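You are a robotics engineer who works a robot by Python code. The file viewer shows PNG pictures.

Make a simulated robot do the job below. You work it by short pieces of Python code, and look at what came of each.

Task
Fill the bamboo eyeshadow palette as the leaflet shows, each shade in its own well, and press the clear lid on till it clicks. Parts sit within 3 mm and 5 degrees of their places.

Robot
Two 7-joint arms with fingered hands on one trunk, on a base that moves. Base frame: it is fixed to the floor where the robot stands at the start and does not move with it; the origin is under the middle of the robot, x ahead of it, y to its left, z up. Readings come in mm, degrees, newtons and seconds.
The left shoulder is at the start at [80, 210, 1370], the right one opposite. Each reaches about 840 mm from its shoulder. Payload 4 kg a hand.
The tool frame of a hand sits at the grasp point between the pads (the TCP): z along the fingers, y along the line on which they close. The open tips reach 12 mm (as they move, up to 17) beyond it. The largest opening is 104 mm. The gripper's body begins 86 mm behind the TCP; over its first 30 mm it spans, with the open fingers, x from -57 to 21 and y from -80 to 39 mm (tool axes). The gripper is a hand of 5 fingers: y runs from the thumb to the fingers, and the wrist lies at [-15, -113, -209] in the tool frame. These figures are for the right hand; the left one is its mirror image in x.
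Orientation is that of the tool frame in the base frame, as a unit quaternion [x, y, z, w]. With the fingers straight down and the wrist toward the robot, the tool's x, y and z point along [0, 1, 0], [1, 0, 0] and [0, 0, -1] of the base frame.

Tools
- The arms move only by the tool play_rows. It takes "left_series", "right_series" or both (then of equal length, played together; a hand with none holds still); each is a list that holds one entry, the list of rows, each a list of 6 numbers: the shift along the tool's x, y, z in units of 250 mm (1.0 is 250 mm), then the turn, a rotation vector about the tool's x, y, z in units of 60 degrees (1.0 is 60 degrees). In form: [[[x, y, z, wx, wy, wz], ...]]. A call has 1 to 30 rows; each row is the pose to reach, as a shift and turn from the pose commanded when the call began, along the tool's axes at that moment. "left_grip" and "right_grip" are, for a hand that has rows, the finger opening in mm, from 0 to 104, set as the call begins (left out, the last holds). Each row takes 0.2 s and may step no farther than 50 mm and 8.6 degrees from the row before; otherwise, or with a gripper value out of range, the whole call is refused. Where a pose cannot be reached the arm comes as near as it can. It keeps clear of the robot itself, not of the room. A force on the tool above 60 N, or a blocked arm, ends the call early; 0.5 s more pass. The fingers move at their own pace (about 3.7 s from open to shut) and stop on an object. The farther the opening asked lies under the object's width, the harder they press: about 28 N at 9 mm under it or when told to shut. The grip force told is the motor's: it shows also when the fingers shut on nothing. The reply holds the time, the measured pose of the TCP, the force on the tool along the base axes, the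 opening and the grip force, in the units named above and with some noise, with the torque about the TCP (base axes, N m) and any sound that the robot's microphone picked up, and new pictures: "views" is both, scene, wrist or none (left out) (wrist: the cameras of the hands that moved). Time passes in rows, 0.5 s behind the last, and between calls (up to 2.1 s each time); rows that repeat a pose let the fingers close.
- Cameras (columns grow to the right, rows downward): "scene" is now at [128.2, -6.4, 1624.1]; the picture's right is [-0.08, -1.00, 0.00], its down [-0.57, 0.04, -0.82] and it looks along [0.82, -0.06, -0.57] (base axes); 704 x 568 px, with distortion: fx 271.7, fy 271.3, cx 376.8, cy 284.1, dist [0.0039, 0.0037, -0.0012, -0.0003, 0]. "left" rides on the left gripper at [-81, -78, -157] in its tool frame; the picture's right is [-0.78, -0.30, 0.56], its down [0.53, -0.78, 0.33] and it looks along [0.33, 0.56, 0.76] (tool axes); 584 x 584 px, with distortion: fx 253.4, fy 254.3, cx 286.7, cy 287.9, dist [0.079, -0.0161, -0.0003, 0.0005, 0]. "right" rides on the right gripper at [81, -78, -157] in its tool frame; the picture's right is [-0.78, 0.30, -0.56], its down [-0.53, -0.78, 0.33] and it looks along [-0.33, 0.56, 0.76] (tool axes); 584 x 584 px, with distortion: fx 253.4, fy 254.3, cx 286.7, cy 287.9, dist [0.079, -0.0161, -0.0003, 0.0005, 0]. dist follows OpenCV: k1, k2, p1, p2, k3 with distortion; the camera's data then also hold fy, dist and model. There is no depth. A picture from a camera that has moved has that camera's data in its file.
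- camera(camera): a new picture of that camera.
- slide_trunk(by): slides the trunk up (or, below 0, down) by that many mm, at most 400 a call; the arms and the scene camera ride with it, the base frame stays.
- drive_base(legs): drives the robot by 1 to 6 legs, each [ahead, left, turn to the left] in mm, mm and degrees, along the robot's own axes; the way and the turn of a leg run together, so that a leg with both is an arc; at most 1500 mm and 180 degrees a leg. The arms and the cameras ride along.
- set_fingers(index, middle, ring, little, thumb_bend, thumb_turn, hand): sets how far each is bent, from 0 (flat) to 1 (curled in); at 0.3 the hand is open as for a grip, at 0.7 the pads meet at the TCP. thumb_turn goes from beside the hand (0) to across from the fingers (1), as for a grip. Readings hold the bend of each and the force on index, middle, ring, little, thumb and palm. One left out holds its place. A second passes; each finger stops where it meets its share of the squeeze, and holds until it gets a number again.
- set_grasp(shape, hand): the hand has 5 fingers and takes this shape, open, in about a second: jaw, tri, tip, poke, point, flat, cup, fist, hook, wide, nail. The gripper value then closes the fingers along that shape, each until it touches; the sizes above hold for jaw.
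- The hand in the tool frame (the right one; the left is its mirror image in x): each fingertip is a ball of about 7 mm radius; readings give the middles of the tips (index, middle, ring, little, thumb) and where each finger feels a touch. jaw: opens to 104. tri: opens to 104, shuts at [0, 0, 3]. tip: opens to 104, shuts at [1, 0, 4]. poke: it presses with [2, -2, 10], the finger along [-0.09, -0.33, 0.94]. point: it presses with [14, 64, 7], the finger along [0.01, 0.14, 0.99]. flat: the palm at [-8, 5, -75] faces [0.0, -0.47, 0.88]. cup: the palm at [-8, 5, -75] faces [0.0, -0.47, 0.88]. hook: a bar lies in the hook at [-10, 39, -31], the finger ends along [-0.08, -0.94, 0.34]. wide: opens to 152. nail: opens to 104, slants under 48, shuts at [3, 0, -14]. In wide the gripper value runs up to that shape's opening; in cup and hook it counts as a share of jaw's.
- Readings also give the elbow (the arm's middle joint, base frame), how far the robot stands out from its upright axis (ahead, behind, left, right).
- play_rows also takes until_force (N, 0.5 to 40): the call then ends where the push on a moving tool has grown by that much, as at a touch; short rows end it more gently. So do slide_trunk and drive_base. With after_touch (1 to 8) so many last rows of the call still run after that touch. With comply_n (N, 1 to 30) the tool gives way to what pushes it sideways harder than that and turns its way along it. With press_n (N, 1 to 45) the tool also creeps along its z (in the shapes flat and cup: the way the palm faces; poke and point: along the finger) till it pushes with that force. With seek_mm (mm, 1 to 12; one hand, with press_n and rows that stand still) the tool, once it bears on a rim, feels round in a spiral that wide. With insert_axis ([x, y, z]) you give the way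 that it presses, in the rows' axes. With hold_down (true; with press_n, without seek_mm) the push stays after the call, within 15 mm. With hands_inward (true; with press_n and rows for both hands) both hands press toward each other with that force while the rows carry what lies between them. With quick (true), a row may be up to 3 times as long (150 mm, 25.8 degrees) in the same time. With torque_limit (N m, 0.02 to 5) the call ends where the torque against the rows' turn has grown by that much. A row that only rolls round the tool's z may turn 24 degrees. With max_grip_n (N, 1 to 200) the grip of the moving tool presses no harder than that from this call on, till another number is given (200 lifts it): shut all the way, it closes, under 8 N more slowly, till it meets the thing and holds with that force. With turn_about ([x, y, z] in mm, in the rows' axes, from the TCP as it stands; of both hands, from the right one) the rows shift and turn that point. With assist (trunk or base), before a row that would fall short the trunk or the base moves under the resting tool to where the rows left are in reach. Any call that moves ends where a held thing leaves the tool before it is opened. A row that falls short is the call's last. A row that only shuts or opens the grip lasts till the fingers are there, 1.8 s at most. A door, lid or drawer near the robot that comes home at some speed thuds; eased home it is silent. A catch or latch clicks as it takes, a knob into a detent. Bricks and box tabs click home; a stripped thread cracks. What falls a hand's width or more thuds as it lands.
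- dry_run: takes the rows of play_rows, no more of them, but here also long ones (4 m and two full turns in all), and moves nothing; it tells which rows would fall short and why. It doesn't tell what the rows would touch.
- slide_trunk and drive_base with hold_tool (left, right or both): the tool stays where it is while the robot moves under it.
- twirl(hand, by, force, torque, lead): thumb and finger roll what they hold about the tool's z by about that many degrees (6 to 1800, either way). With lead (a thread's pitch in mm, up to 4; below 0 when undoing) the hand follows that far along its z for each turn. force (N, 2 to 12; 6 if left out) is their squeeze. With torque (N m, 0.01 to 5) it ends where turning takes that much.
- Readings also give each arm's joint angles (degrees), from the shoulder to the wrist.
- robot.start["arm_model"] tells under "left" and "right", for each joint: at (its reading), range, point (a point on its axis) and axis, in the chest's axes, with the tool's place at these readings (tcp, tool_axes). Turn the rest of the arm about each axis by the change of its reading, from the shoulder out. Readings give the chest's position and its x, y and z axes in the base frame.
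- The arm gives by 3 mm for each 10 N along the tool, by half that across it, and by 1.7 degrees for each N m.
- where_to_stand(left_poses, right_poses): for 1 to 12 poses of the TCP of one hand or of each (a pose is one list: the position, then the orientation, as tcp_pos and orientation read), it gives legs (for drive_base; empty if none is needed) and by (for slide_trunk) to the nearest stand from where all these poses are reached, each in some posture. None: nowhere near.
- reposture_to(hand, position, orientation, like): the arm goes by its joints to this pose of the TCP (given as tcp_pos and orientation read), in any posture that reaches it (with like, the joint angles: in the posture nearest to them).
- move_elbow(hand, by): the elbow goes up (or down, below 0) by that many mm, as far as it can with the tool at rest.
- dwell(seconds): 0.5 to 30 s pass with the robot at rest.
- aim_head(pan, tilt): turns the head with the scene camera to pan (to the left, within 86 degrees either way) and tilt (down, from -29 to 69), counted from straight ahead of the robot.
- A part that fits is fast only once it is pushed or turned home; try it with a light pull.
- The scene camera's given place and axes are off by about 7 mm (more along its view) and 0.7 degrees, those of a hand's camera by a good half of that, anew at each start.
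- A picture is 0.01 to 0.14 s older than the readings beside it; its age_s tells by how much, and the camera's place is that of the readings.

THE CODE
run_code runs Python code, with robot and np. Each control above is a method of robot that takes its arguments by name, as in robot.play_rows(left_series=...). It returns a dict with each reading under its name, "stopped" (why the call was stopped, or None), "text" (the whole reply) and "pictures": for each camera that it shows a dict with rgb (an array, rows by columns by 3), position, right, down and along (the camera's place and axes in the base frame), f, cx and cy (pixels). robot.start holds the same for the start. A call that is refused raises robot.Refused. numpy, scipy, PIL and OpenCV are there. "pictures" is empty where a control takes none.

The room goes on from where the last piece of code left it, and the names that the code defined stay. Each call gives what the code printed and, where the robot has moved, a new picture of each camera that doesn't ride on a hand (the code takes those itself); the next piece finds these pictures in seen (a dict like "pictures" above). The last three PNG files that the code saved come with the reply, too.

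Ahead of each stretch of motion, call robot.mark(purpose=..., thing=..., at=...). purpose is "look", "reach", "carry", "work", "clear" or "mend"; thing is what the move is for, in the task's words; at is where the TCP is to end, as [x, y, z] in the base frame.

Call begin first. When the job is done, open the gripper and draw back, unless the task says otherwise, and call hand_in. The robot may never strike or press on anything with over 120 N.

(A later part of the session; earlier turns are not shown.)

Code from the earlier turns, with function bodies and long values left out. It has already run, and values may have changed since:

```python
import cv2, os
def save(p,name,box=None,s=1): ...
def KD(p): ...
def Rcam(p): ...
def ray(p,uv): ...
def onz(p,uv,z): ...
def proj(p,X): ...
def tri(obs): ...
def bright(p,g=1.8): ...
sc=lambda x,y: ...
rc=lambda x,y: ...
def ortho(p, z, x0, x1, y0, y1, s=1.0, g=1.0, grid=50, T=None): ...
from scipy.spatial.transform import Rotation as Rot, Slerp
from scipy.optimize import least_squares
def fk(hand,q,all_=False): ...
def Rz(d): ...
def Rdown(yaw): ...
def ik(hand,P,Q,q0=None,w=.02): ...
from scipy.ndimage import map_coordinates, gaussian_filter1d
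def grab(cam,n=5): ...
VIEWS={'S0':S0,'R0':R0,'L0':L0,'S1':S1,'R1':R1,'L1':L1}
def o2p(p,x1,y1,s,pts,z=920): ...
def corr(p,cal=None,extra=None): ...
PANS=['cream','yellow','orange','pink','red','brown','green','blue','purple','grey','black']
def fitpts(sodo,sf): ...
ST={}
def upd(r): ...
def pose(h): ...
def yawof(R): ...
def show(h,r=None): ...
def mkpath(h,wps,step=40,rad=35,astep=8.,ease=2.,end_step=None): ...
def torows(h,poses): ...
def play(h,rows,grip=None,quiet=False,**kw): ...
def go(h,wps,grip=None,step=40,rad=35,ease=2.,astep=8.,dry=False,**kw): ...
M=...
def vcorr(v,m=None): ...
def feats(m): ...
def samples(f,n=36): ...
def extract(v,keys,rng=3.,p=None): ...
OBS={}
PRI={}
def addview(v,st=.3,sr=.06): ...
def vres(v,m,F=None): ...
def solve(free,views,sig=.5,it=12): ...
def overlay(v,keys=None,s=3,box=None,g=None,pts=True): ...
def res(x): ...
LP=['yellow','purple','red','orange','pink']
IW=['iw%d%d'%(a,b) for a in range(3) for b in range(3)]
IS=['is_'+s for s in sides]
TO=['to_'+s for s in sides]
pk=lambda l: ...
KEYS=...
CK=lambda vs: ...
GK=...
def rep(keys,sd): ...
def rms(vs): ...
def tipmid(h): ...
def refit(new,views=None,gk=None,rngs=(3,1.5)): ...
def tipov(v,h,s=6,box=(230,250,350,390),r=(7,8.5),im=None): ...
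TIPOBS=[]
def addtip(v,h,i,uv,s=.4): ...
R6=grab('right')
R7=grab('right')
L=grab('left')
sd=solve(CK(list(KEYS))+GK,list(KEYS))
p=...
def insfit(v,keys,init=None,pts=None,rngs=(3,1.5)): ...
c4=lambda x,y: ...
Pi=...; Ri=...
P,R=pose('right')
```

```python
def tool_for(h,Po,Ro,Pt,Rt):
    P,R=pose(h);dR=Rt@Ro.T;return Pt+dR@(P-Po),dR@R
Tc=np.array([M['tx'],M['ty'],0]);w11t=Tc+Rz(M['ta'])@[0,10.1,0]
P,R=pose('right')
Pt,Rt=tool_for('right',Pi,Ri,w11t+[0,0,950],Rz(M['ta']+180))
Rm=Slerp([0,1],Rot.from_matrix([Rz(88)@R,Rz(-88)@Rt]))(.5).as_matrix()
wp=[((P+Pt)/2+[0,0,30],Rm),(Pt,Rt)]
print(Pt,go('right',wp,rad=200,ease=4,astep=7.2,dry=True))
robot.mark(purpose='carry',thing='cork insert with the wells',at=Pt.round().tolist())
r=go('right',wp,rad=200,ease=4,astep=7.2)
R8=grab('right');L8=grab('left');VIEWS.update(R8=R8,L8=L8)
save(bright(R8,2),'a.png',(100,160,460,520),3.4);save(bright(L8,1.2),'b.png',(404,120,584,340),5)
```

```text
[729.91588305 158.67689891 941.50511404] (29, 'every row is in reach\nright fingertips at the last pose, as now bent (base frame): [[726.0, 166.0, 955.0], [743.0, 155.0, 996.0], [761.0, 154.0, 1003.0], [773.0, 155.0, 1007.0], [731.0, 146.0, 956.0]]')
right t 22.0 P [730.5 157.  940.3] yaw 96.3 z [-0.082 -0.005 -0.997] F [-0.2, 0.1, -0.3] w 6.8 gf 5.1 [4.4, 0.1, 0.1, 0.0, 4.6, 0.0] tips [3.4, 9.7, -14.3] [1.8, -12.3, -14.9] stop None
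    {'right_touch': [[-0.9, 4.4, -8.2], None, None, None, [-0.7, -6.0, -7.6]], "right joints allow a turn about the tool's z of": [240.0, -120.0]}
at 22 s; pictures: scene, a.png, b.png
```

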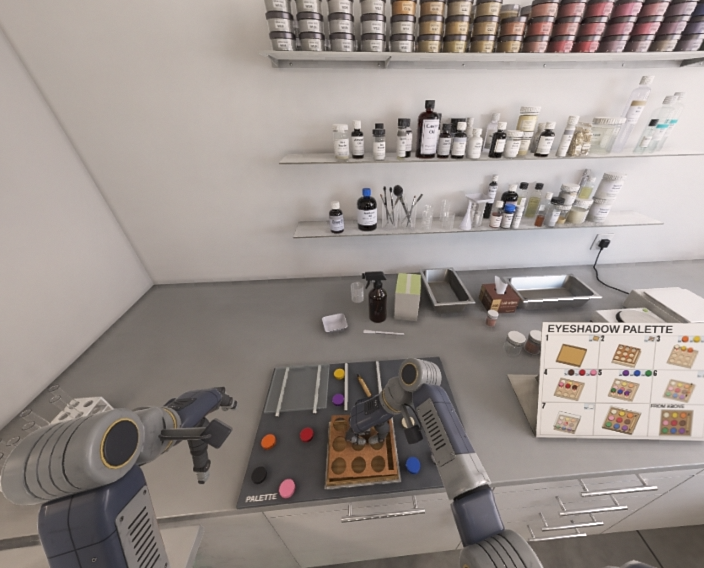

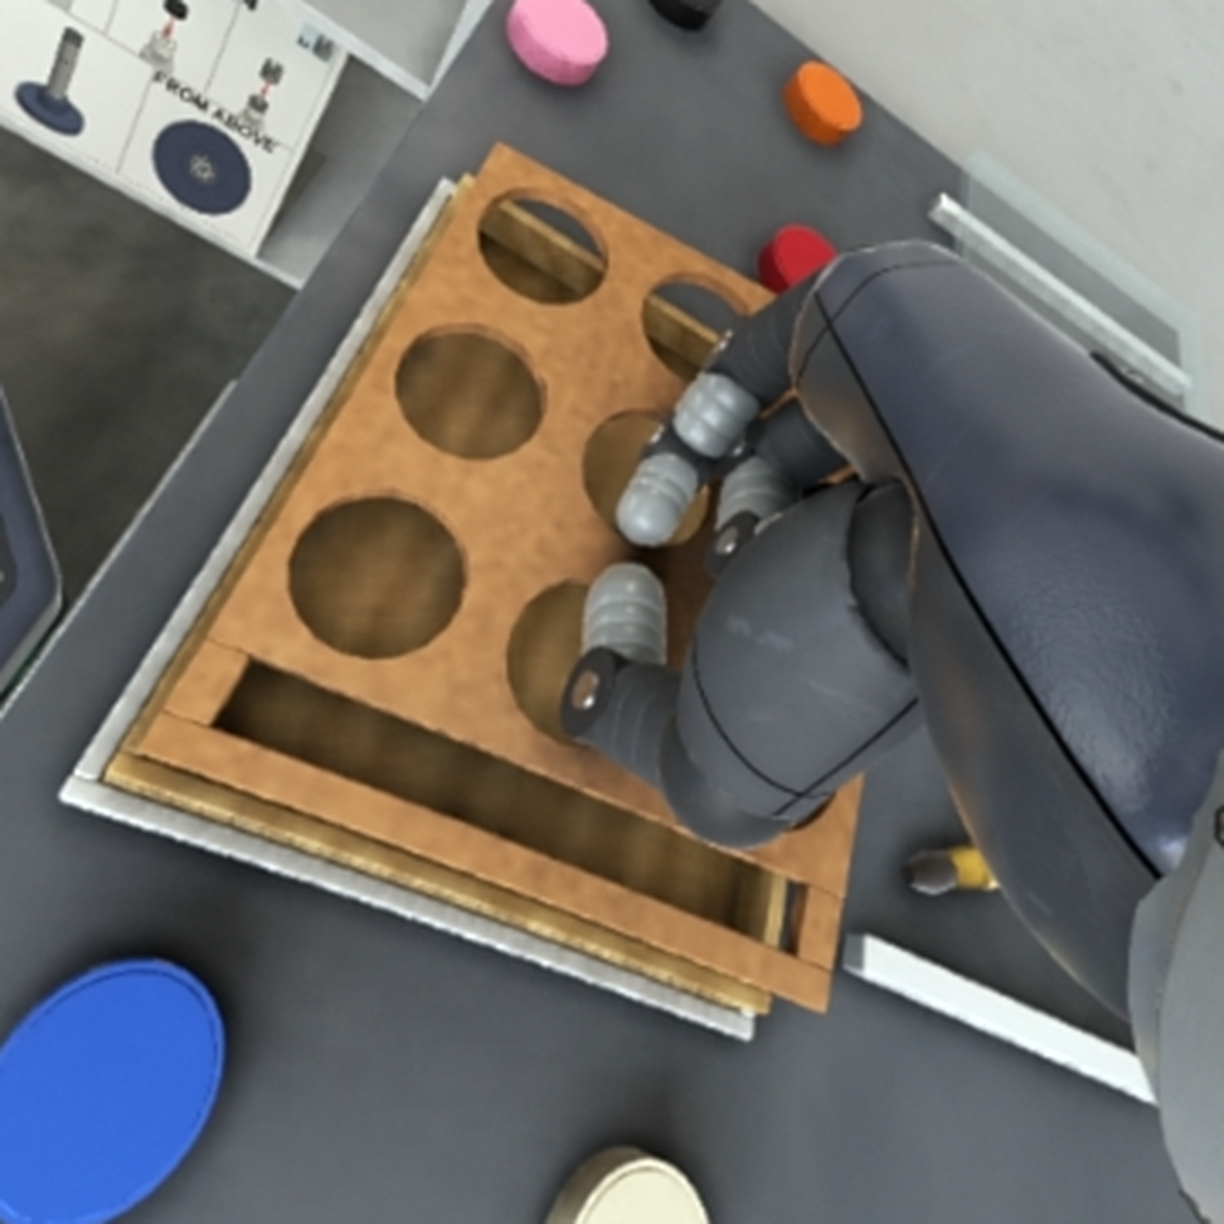

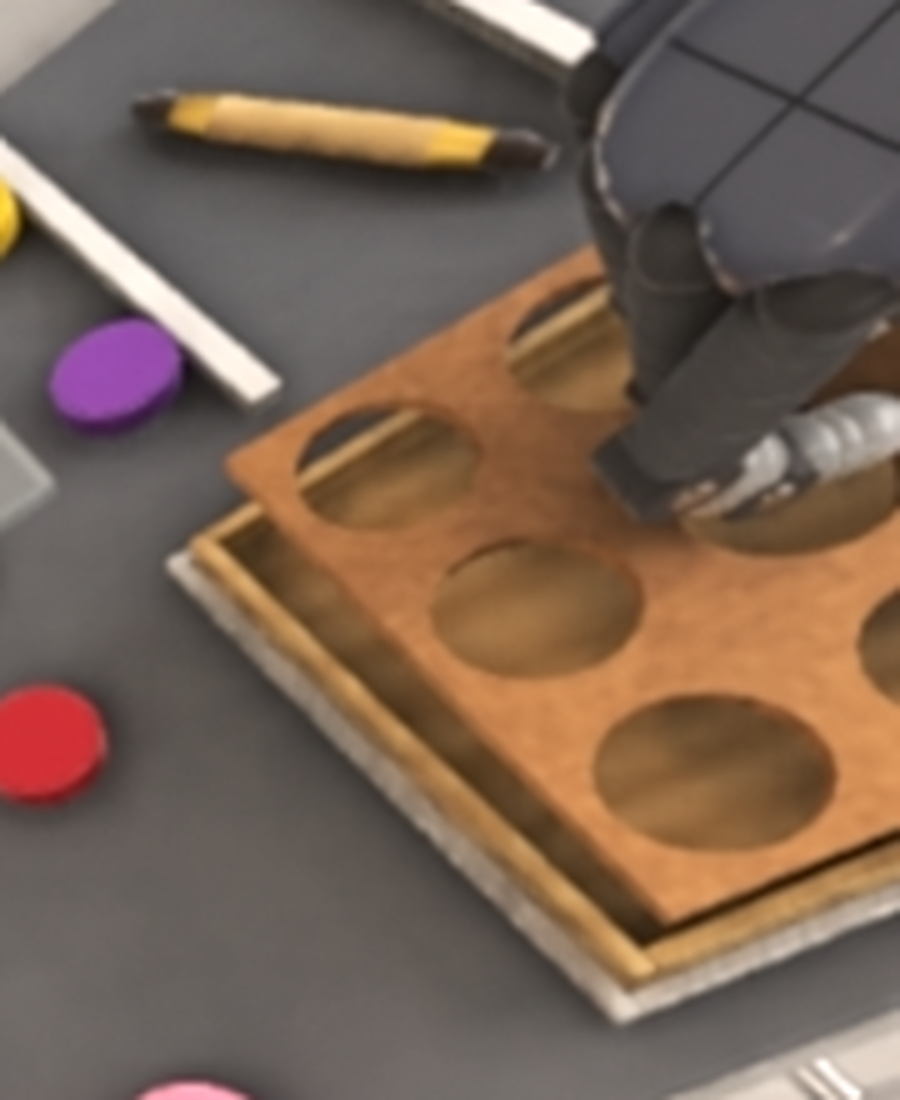

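```python
addview('R8',.6,.08);KEYS['R8']=pk(['pink','orange','red','blue']);addview('L8');KEYS['L8']=pk(LP)
sd=refit(['R8','L8'],rngs=(4,2,1.5));rep([k for k in M if k[:2] in('c_','f_') or k[:4] in('e_R8','e_L8')]+GK[:20],sd)
c34=lambda x,y:(100+x/3.4-.5,160+y/3.4-.5)
Pi,Ri,q=insfit('R8',IW[:6]+IS+['io_right','io_near'],pts=[((65,-65,0),c34(499,142)),((65,85,0),c34(133,749)),((-65,85,0),c34(826,1010)),((44,44,0),c34(378,577)),((44,0,0),c34(471,391))])
P2,R2_,q2=insfit('L8',['iw02','iw12','iw22','iw01','io_right','io_near'],init=(Pi,Ri))
for c in((65,-65),(65,85),(-65,85),(-65,-65)): print((Pi+Ri@[*c,0]).round(1))
save(overlay('R8',pk(PANS)+TO,4,(100,160,420,500),g=2),'a.png')
save(overlay('L8',pk(PANS)+TO,5,(404,120,584,340)),'b.png')
```

```text
{'R8': 0.101, 'L8': 0.093}
c_scene0 -2.22(1.84), c_scene1 8.46(1.86), c_scene2 -4.80(2.07), c_scene3 0.19(0.12), c_scene4 -0.10(0.12), c_scene5 0.35(0.10), f_scene 0.05(0.24), c_left0 0.44(0.84), c_left1 -1.37(0.73), c_left2 7.88(1.06), c_left3 0.00(0.09), c_left4 -0.02(0.08), c_left5 -0.12(0.08), f_left 0.24(0.24), c_right0 1.93(0.41), c_right1 5.31(0.45), c_right2 -1.36(0.60), c_right3 -0.13(0.07), c_right4 0.10(0.06), c_right5 0.36(0.07), f_right -0.00(0.15), e_R80 -0.16(0.55), e_R81 -0.26(0.55), e_R82 -0.07(0.37), e_R83 0.07(0.07), e_R84 -0.03(0.07), e_R85 -0.07(0.06), e_L80 0.02(0.26), e_L81 -0.02(0.27), e_L82 -0.01(0.28), e_L83 -0.01(0.05), e_L84 -0.01(0.05), e_L85 -0.00(0.05), zp 918.29(0.42), Rp 15.86(0.06), ix 907.39(0.35), iy 16.25(0.35), iz 912.64(0.39), ia 9.59(0.09), ip 43.90(0.07), Rw 16.49(0.05), i_u1 65.48(0.23), i_v0 -65.08(0.19), i_v1 85.34(0.21), s_v0 66.70(1.00), s_v1 78.75(0.15), s_u 57.40(0.11), tx 726.45(0.38), ty 170.06(0.36), ta 8.05(0.10), tz 925.24(0.45), tU 69.76(0.15), tV 80.01(0.14)
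insert [722.97 177.09 949.52] ypr [-172.88    7.69   -4.5 ] res 0.116 194
insert [722.3  177.38 951.8 ] ypr [-172.9     6.84   -3.83] res 0.127 95
[650.3 233.3 945.9]
[670.4  85.1 934.2]
[798.3 101.1 951.6]
[778.2 249.3 963.3]
at 22 s; pictures: a.png, b.png
```

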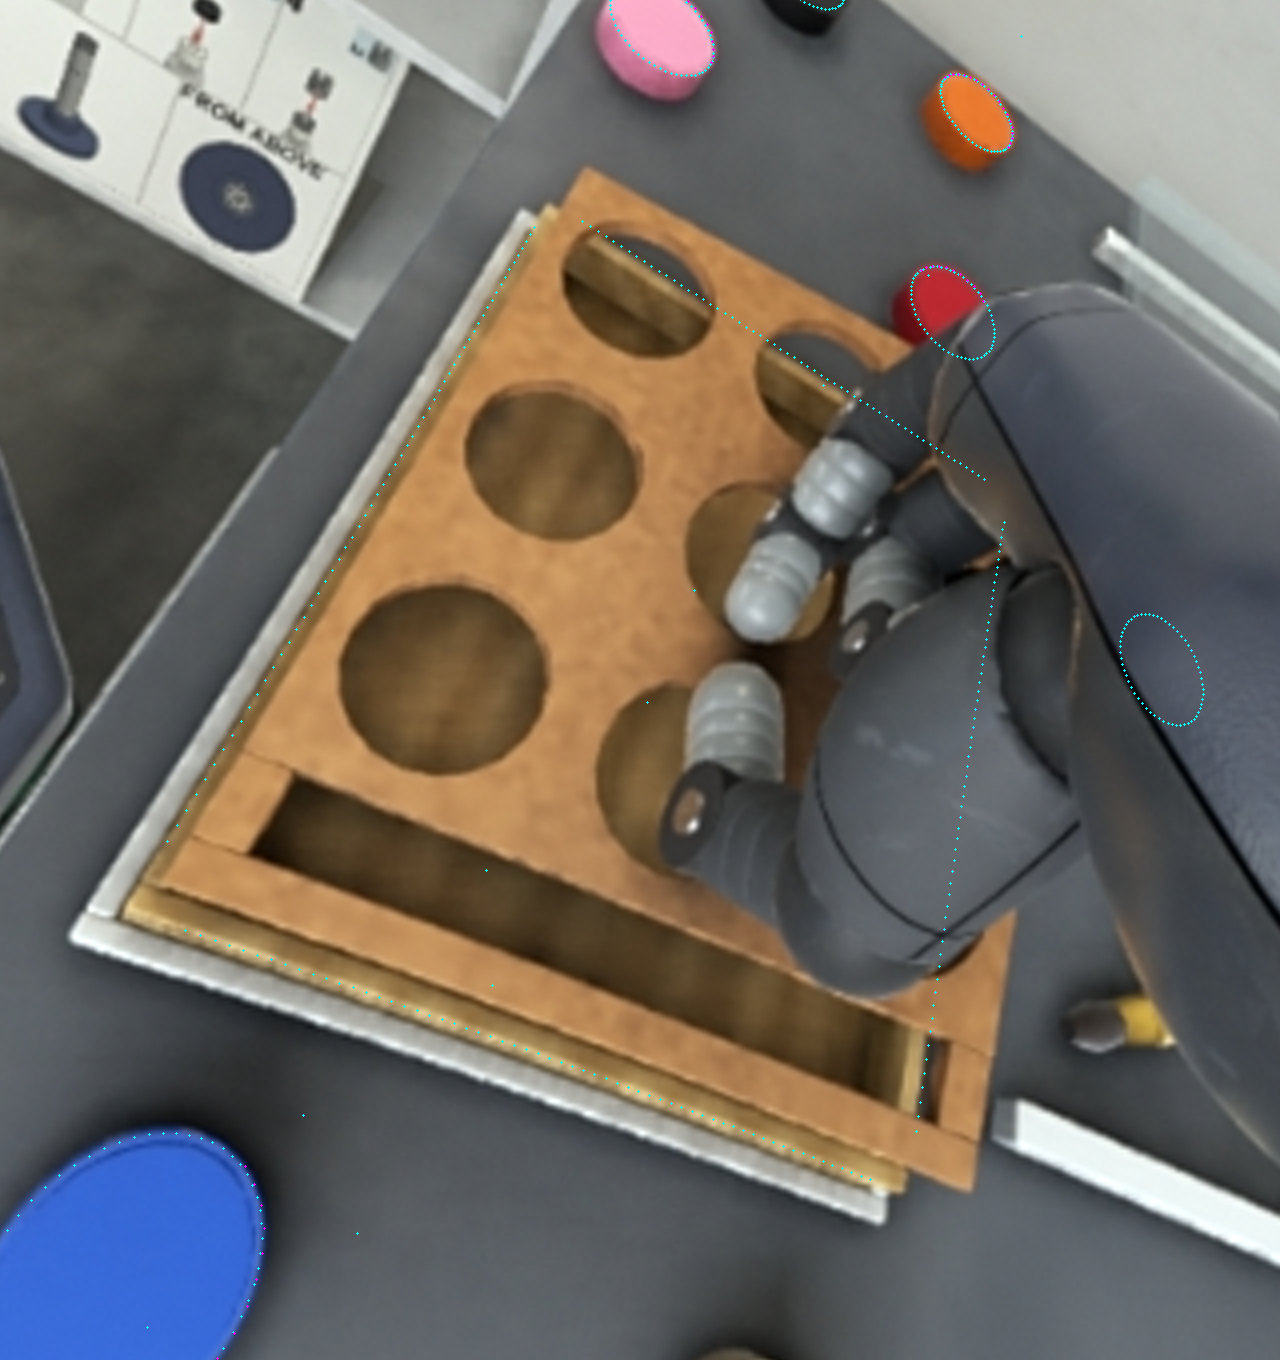

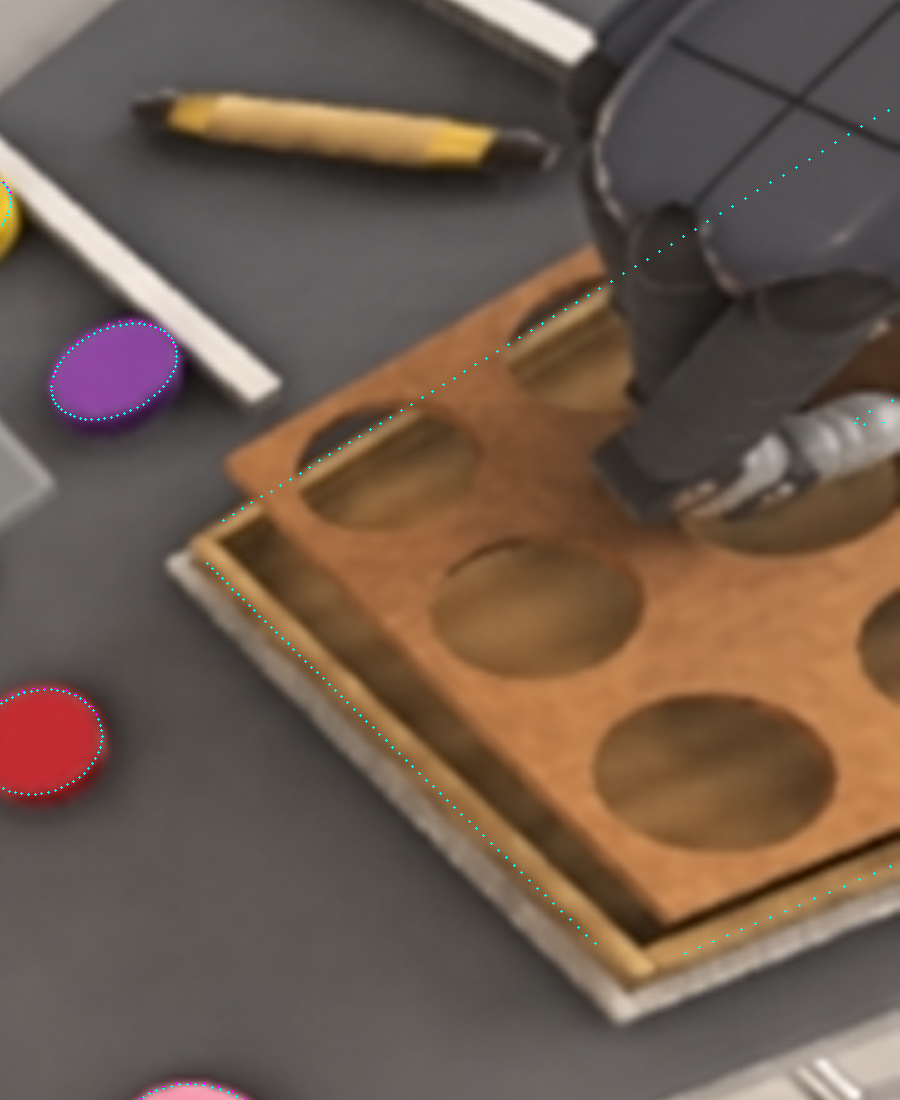

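```python
_feats=feats;WVIS=['all']
def feats(m):
    F=_feats(m)
    for k in F:
        if k[1]=='w':F[k]=F[k][:-1]+(WVIS[0],)
    return F
M['i_u0']=-65.2;M['i_u1']=65.2
def insfit2(vk,init,rngs=(2.5,1.5)):
    O=np.array([M['ix'],M['iy'],M['iz']]);A=Rz(M['ia']);Po,Ro=init;ps={v:vcorr(v) for v in vk};WVIS[0]='near'
    def virt(x,v):
        p=ps[v];R=cv2.Rodrigues(np.radians(x[3:]))[0]@Ro;P=Po+x[:3];q=dict(p);q['position']=O+A@R.T@(p['position']-P);q['right'],q['down'],q['along']=(A@R.T@Rcam(p)).T;return q,P,R
    x=np.zeros(6);F=feats(M)
    for rng in rngs:
        ob={v:extract(v,vk[v],rng,p=virt(x,v)[0]) for v in vk}
        def f(x):
            o=[]
            for v in vk:
                q=virt(x,v)[0]
                for k,a in ob[v].items():
                    X=onz(q,a[:,:2],O[2]);g=F[k];e=np.linalg.norm(X-g[1],axis=1)-g[2] if g[0]=='c' else (X-g[1])@g[3]
                    o.append(e*a[:,2]-g[-2]*M['b_'+q['cam']]*.5)
            return np.concatenate(o)
        s=least_squares(f,x,loss='cauchy',f_scale=.3);x=s.x
    q,P,R=virt(x,list(vk)[0]);print('insert',P.round(2),'ypr',Rot.from_matrix(R).as_euler('ZYX',degrees=True).round(2),'res',np.median(np.abs(s.fun)).round(3),len(s.fun))
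    return P,R
KR=IW[:6]+IS+['io_right','io_near'];KL=['iw02','iw12','iw22','iw01','iw11','iw21','io_near']
insfit2({'R8':KR},(Pi,Ri))
Pi,Ri=insfit2({'R8':KR,'L8':KL},(Pi,Ri))
def intray(X): return (np.array(X)-[M['tx'],M['ty'],0])@Rz(M['ta'])
for c in((65,-65),(65,85),(-65,85),(-65,-65)): print(intray(Pi+Ri@[*c,0]).round(1))
```

```text
insert [723.06 177.01 949.55] ypr [-172.94    7.64   -4.62] res 0.084 144
insert [723.04 176.97 949.66] ypr [-172.91    7.59   -4.59] res 0.109 211
[-66.4  73.2 946.2]
[-67.3 -76.3 934.3]
[ 61.5 -78.5 951.5]
[ 62.4  71.  963.4]
at 22 s; pictures: none, as the robot has not moved
```

```python
Tc=np.array([M['tx'],M['ty'],0]);w11t=Tc+Rz(M['ta'])@[0,10.1,0]
def carried(h,old,Po,Ro):
    P,R=pose(h);dR=R@old[1].T;return P+dR@(Po-old[0]),dR@Ro
old=pose('right')
Pt,Rt=tool_for('right',Pi,Ri,w11t+[0,0,934],Rz(M['ta']+180))
robot.mark(purpose='carry',thing='cork insert with the wells',at=(Pt-[0,0,18]).round().tolist())
r=go('right',[(Pt,Rt)],step=8,astep=4,ease=1.5);print(Pt)
VIEWS.update(R9=grab('right'),L9=grab('left'))
addview('R9',.6,.08);KEYS['R9']=pk(['pink','orange','red']);addview('L9');KEYS['L9']=pk(LP)
def quick(vs):
    for rng in(3,1.5):
        for v in vs:OBS[v]=extract(v,KEYS[v],rng)
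        solve(['e_%s%d'%(v,i) for v in vs for i in range(6)],vs)
    for v in vs:print(v,[round(M['e_%s%d'%(v,i)],2) for i in range(6)])
quick(['R9','L9'])
Pi,Ri=insfit2({'R9':KR,'L9':KL},carried('right',old,Pi,Ri),rngs=(5,3,1.5))
for c in((65,-65),(65,85),(-65,85),(-65,-65)): print(intray(Pi+Ri@[*c,0]).round(1))
save(overlay('R9',pk(LP)+TO,4,(100,160,420,500),g=2),'a.png')
save(overlay('L9',pk(LP)+TO,5,(404,120,584,340)),'b.png')
```

```text
right t 23.3 P [731.8 159.4 926.3] yaw 97.2 z [-0.201 -0.107 -0.974] F [-0.4, -0.5, 0.1] w 6.8 gf 5.2 [4.4, 0.0, 0.0, 0.0, 4.5, 0.1] tips [3.4, 9.7, -14.3] [1.8, -12.3, -14.9] stop None
    {'right_touch': [[-0.7, 4.7, -7.4], None, None, None, [-0.4, -5.7, -8.0]], "right joints allow a turn about the tool's z of": [200.0, -60.0]}
[731.66368226 159.31868951 925.76598402]
R9 [np.float64(0.16), np.float64(0.02), np.float64(0.56), np.float64(0.09), np.float64(-0.07), np.float64(0.02)]
L9 [np.float64(0.05), np.float64(-0.02), np.float64(-0.02), np.float64(-0.01), np.float64(-0.01), np.float64(-0.0)]
insert [726.02 181.14 934.38] ypr [-171.91   -0.24    0.57] res 0.12 240
[-63.9  76.  934. ]
[-63.8 -74.  935.5]
[ 66.2 -73.9 935. ]
[ 66.1  76.1 933.5]
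at 23 s; pictures: scene, a.png, b.png
```

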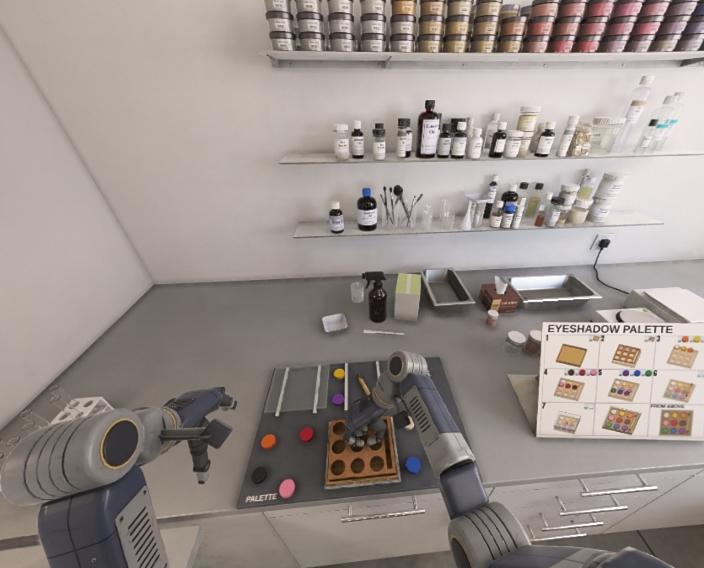

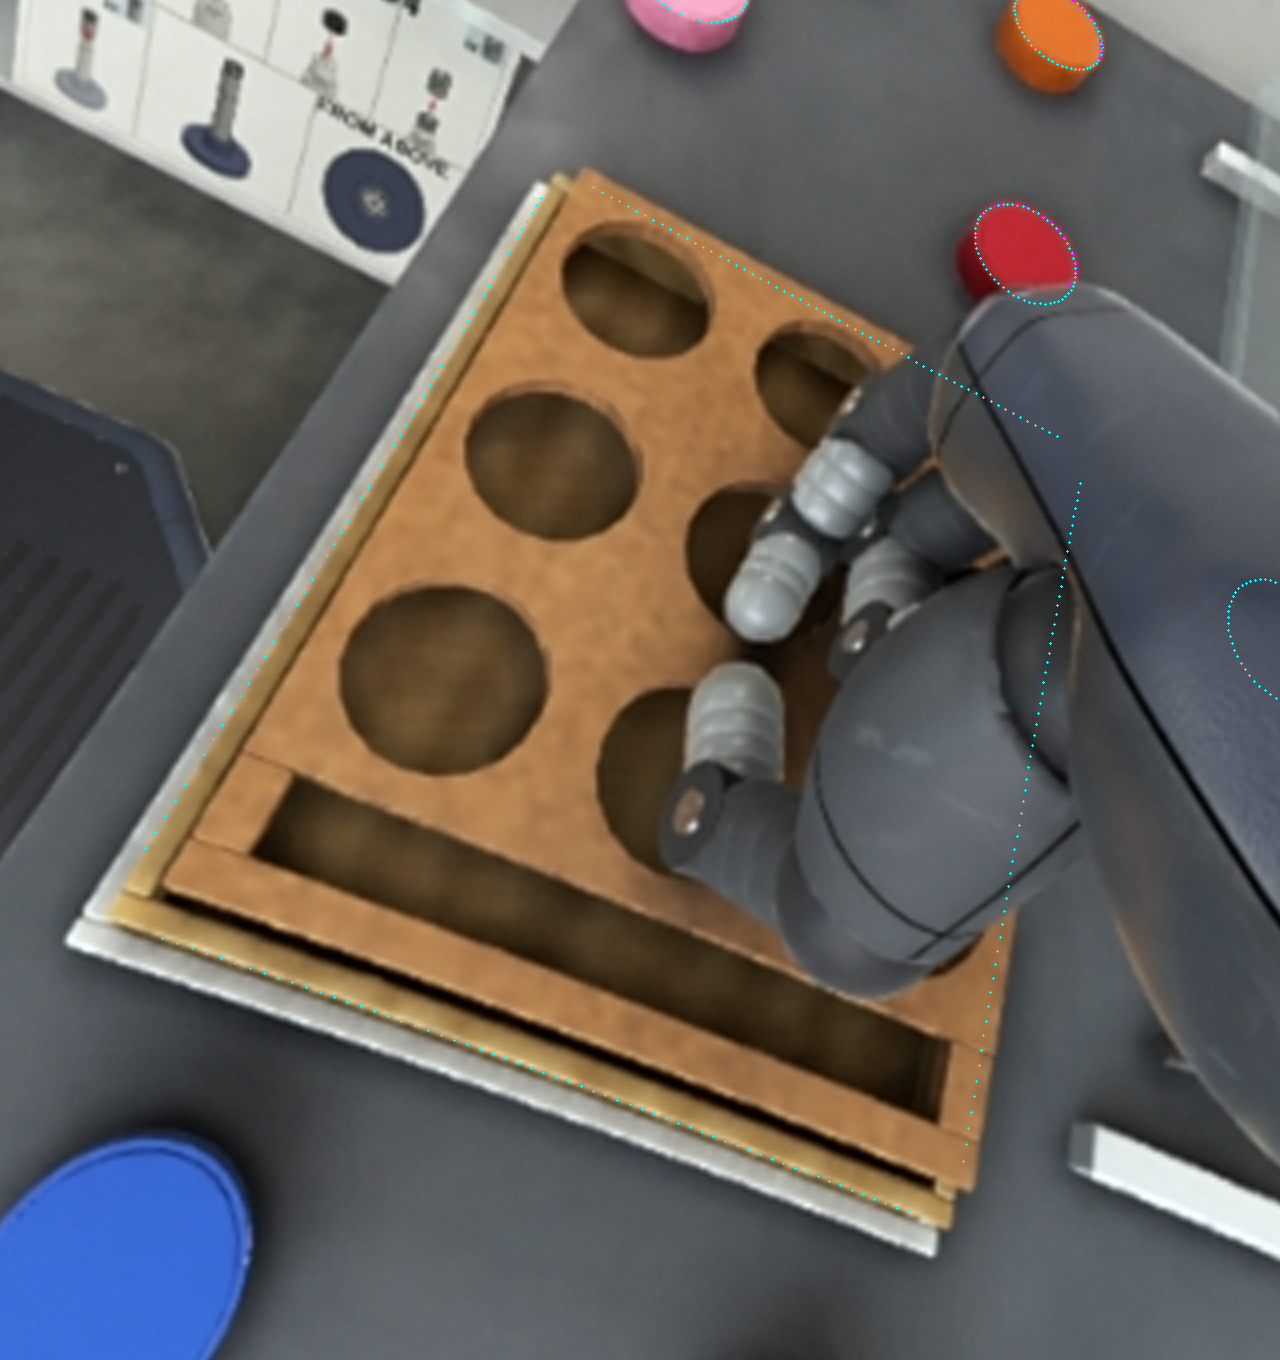

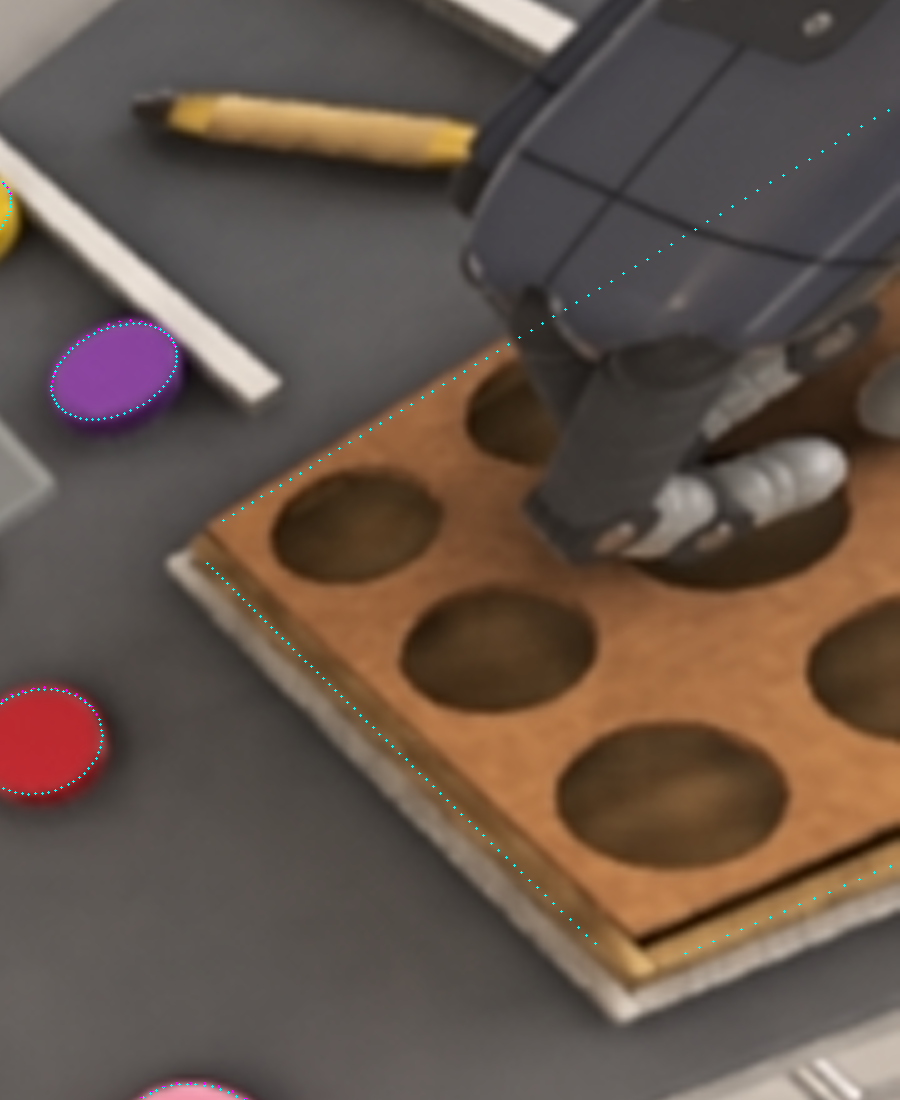

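```python
def fromtray(X): return np.array(X,float)@Rz(M['ta']).T+[M['tx'],M['ty'],0]
def prof(v,side,z,lo,hi,span=(-50,50)):
    p=vcorr(v);ts=np.arange(lo,hi+.01,.5);ss=np.linspace(*span,60);o=[]
    for t in ts:
        X=np.c_[np.full(60,t),ss,np.full(60,z)] if side=='u' else np.c_[ss,np.full(60,t),np.full(60,z)]
        q=proj(p,fromtray(X));o.append(map_coordinates(p['rgbf'][...,0],[q[:,1],q[:,0]],order=1).mean())
    print(v,side,' '.join('%.1f:%d'%(t,a) for t,a in zip(ts,o)))
prof('R9','v',M['tz'],-83,-70);prof('R9','u',M['tz'],-73,-61);prof('L9','u',M['tz'],-73,-58,(30,70));prof('L2','v',M['tz'],70,84);prof('L2','u',M['tz'],-72,-60,(30,70));prof('R2','u',M['tz'],60,72,(-70,-20))
```

```text
R9 v -83.0:90 -82.5:86 -82.0:83 -81.5:78 -81.0:65 -80.5:57 -80.0:83 -79.5:98 -79.0:89 -78.5:84 -78.0:81 -77.5:77 -77.0:69 -76.5:52 -76.0:26 -75.5:9 -75.0:9 -74.5:35 -74.0:75 -73.5:91 -73.0:88 -72.5:87 -72.0:87 -71.5:86 -71.0:85 -70.5:85 -70.0:84
R9 u -73.0:42 -72.5:61 -72.0:83 -71.5:91 -71.0:91 -70.5:91 -70.0:92 -69.5:89 -69.0:83 -68.5:79 -68.0:78 -67.5:76 -67.0:73 -66.5:65 -66.0:57 -65.5:63 -65.0:81 -64.5:90 -64.0:92 -63.5:92 -63.0:92 -62.5:92 -62.0:92 -61.5:92 -61.0:92
L9 u -73.0:110 -72.5:107 -72.0:105 -71.5:110 -71.0:116 -70.5:126 -70.0:134 -69.5:136 -69.0:137 -68.5:135 -68.0:134 -67.5:131 -67.0:119 -66.5:101 -66.0:76 -65.5:56 -65.0:45 -64.5:53 -64.0:75 -63.5:102 -63.0:129 -62.5:148 -62.0:161 -61.5:166 -61.0:168 -60.5:168 -60.0:168 -59.5:168 -59.0:168 -58.5:166 -58.0:163
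L2 v 70.0:170 70.5:167 71.0:164 71.5:160 72.0:157 72.5:153 73.0:149 73.5:146 74.0:148 74.5:155 75.0:170 75.5:187 76.0:201 76.5:208 77.0:210 77.5:207 78.0:201 78.5:189 79.0:172 79.5:153 80.0:136 80.5:124 81.0:117 81.5:115 82.0:117 82.5:121 83.0:128 83.5:133 84.0:135
L2 u -72.0:115 -71.5:120 -71.0:129 -70.5:144 -70.0:159 -69.5:174 -69.0:184 -68.5:185 -68.0:188 -67.5:185 -67.0:180 -66.5:168 -66.0:146 -65.5:128 -65.0:116 -64.5:114 -64.0:117 -63.5:120 -63.0:127 -62.5:132 -62.0:141 -61.5:147 -61.0:154 -60.5:161 -60.0:166
R2 u 60.0:92 60.5:92 61.0:92 61.5:91 62.0:91 62.5:91 63.0:90 63.5:89 64.0:87 64.5:86 65.0:86 65.5:90 66.0:98 66.5:108 67.0:113 67.5:115 68.0:115 68.5:113 69.0:106 69.5:92 70.0:73 70.5:58 71.0:49 71.5:46 72.0:46
at 23 s; pictures: none, as the robot has not moved
```

```python
old=pose('right');P,R=old;d=Rz(M['ta'])@[-1.1,-1.05,0]
r=play('right',torows('right',[(P+d-[0,0,z],R) for z in(1.5,4,7,10,13,16,18,20,22)]),until_force=2)
VIEWS.update(R10=grab('right'),L10=grab('left'))
addview('R10',.6,.08);KEYS['R10']=pk(['orange','red']);addview('L10');KEYS['L10']=pk(LP);quick(['R10','L10'])
Pi,Ri=insfit2({'R10':KR,'L10':KL},carried('right',old,Pi,Ri),rngs=(4,2,1.5))
for c in((65,-65),(65,85),(-65,85),(-65,-65)): print(intray(Pi+Ri@[*c,0]).round(1))
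save(bright(VIEWS['R10'],2),'a.png',(100,160,420,500),4)
save(bright(VIEWS['L10'],1.2),'b.png',(404,120,584,340),5)
```

```text
right t 25.6 P [730.1 156.5 909.4] yaw 97.2 z [-0.201 -0.107 -0.974] F [0.7, 0.0, 0.7] w 6.8 gf 5.1 [3.8, 0.1, 0.0, 0.0, 3.5, 0.0] tips [3.7, 9.8, -13.0] [2.8, -11.3, -15.6] stop stopped in row 9 (right hand): the force on the tool changed by as much as was asked; the commanded pose now lies on the row's line, as far along as the tool got
    {'right_touch': [[-0.4, 5.3, -7.5], None, None, None, [-1.0, -5.5, -7.8]], "right joints allow a turn about the tool's z of": [190.0, -60.0], 'stopped in row 9 (right hand)': "the force on the tool changed by as much as was asked; the commanded pose now lies on the row's line, as far along as the tool got"}
R10 [np.float64(0.42), np.float64(-0.15), np.float64(0.03), np.float64(0.01), np.float64(-0.02), np.float64(-0.05)]
L10 [np.float64(0.04), np.float64(-0.02), np.float64(-0.04), np.float64(-0.01), np.float64(-0.0), np.float64(-0.0)]
insert [724.39 178.14 917.11] ypr [-172.12    0.29    0.29] res 0.097 156
[-65.7  73.5 916.5]
[-66.1 -76.5 917.2]
[ 63.9 -76.9 917.9]
[ 64.3  73.1 917.1]
at 26 s; pictures: scene, a.png, b.png
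```

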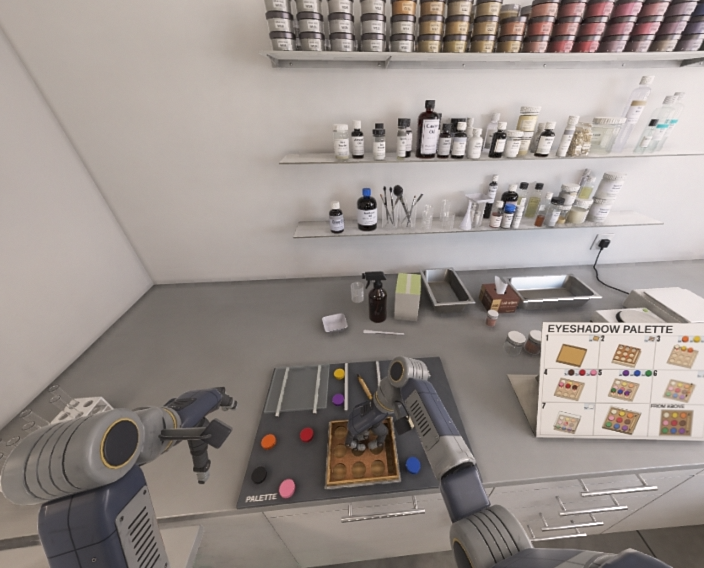

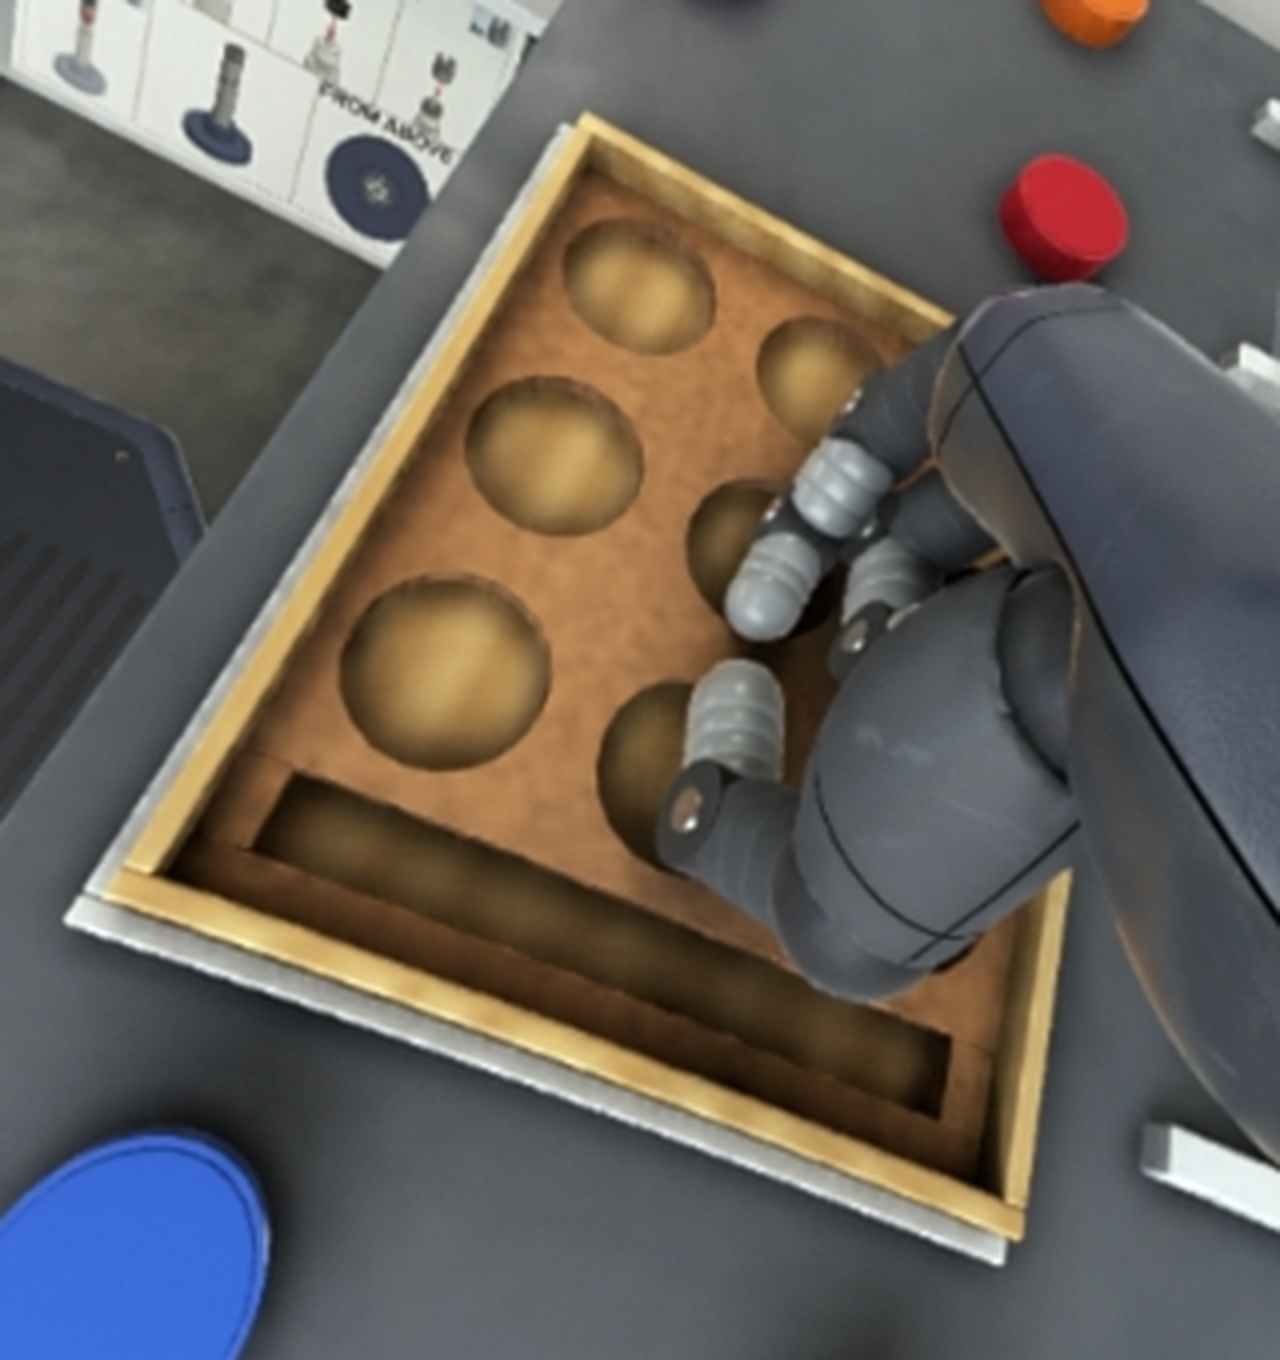

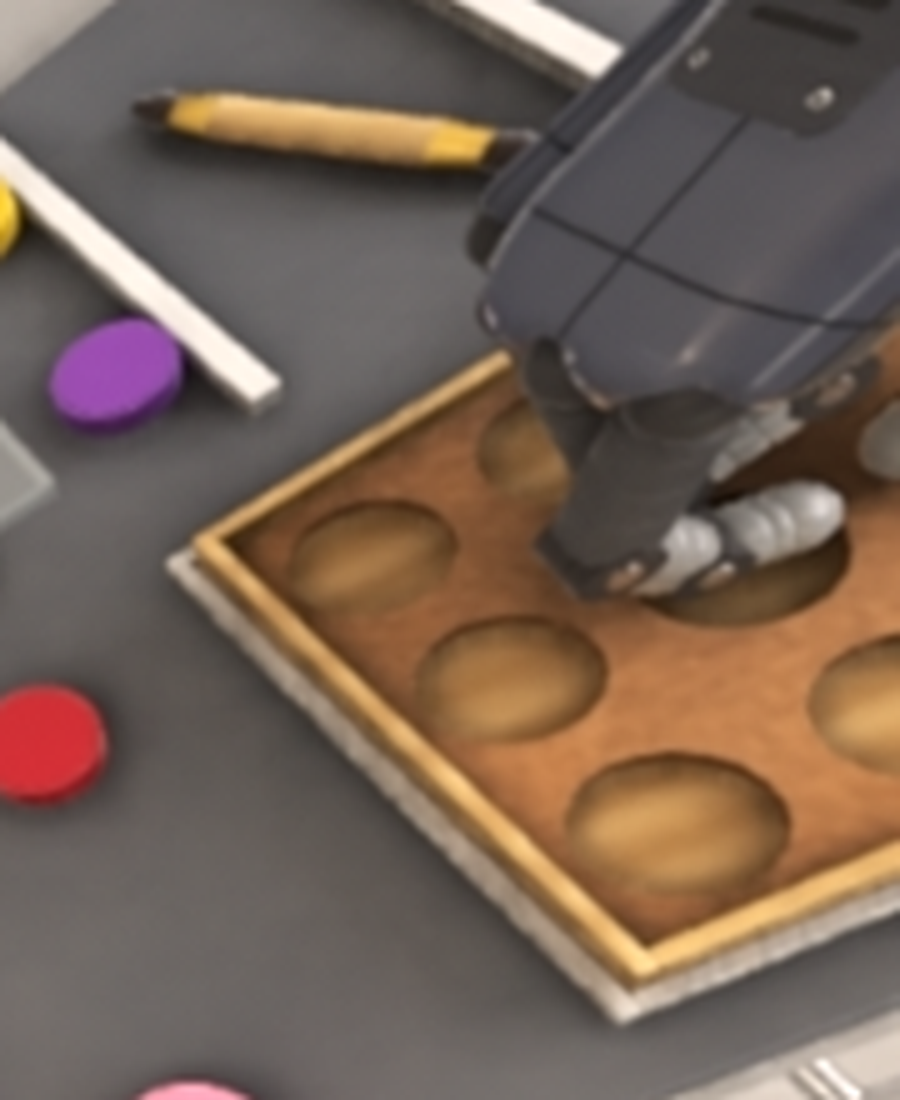

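```python
P,R=pose('right');d=Rz(M['ta'])@[.7,1.4,0]
cream=np.array([M['cream_x'],M['cream_y'],0])
robot.mark(purpose='clear',thing='cork insert with the wells',at=[752,124,965])
r=play('right',torows('right',[(P+d,R)]*3),grip=17)
P,R=pose('right')
r=go('right',[(P+[0,0,28],R),([752,124,965],Rdown(75))],step=25)
VIEWS.update(R11=grab('right'),L11=grab('left'))
robot.mark(purpose='reach',thing='cream eyeshadow pan',at=(cream+[0,0,923]).round().tolist())
r=upd(robot.set_grasp(shape='tip',hand='right'));show('right',r)
r=go('right',[(cream+[0,0,948],Rdown(M['ta']+10))],grip=44,max_grip_n=5)
VIEWS.update(R12=grab('right'),L12=grab('left'))
save(bright(VIEWS['R11'],2),'a.png',(50,130,450,530),3)
save(bright(VIEWS['R12'],2),'b.png',(0,150,400,584),3)
```

```text
right t 26.7 P [730.8 158.3 910.1] yaw 97.1 z [-0.201 -0.105 -0.974] F [-0.3, -0.3, 0.8] w 16.3 gf 0.0 [1.3, 0.0, 0.0, 0.0, 0.1, 0.0] tips [2.8, 14.6, -13.1] [2.7, -15.4, -15.1] stop None
    {'left_mean force': [0.02, -0.19, 0.32], 'right_mean force': [0.14, -0.52, 0.52], 'right_touch': [[-0.9, 35.4, -18.7], None, None, None, None], "right joints allow a turn about the tool's z of": [190.0, -50.0]}
right t 28.6 P [753.2 124.2 963.6] yaw 75.1 z [ 0.004  0.003 -1.   ] F [0.4, -0.1, 0.6] w 16.6 gf 0.1 [0.1, 0.1, 0.1, 0.0, 0.0, 0.0] tips [2.7, 15.5, -13.6] [2.7, -15.4, -15.1] stop None
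    {"right joints allow a turn about the tool's z of": [230.0, -150.0]}
right t 29.5 P [753.1 124.2 963.4] yaw 75.1 z [ 0.003  0.004 -1.   ] F [-0.7, -1.1, 0.0] w 96.7 gf 0.0 [0.1, 0.1, 0.0, 0.1, 0.0, 0.0] tips [0.5, 56.7, 2.7] [0.8, -56.8, 2.0] stop None
right t 31.6 P [796.1  54.6 948.6] yaw 18.1 z [-0.002 -0.006 -1.   ] F [0.1, 0.8, -0.7] w 43.1 gf 0.0 [0.0, 0.0, 0.0, 0.0, 0.0, 0.0] tips [-0.1, 29.6, 3.9] [-0.3, -30.4, 3.0] stop None
    {"right joints allow a turn about the tool's z of": [180.0, -190.0]}
at 32 s; pictures: scene, a.png, b.png
```

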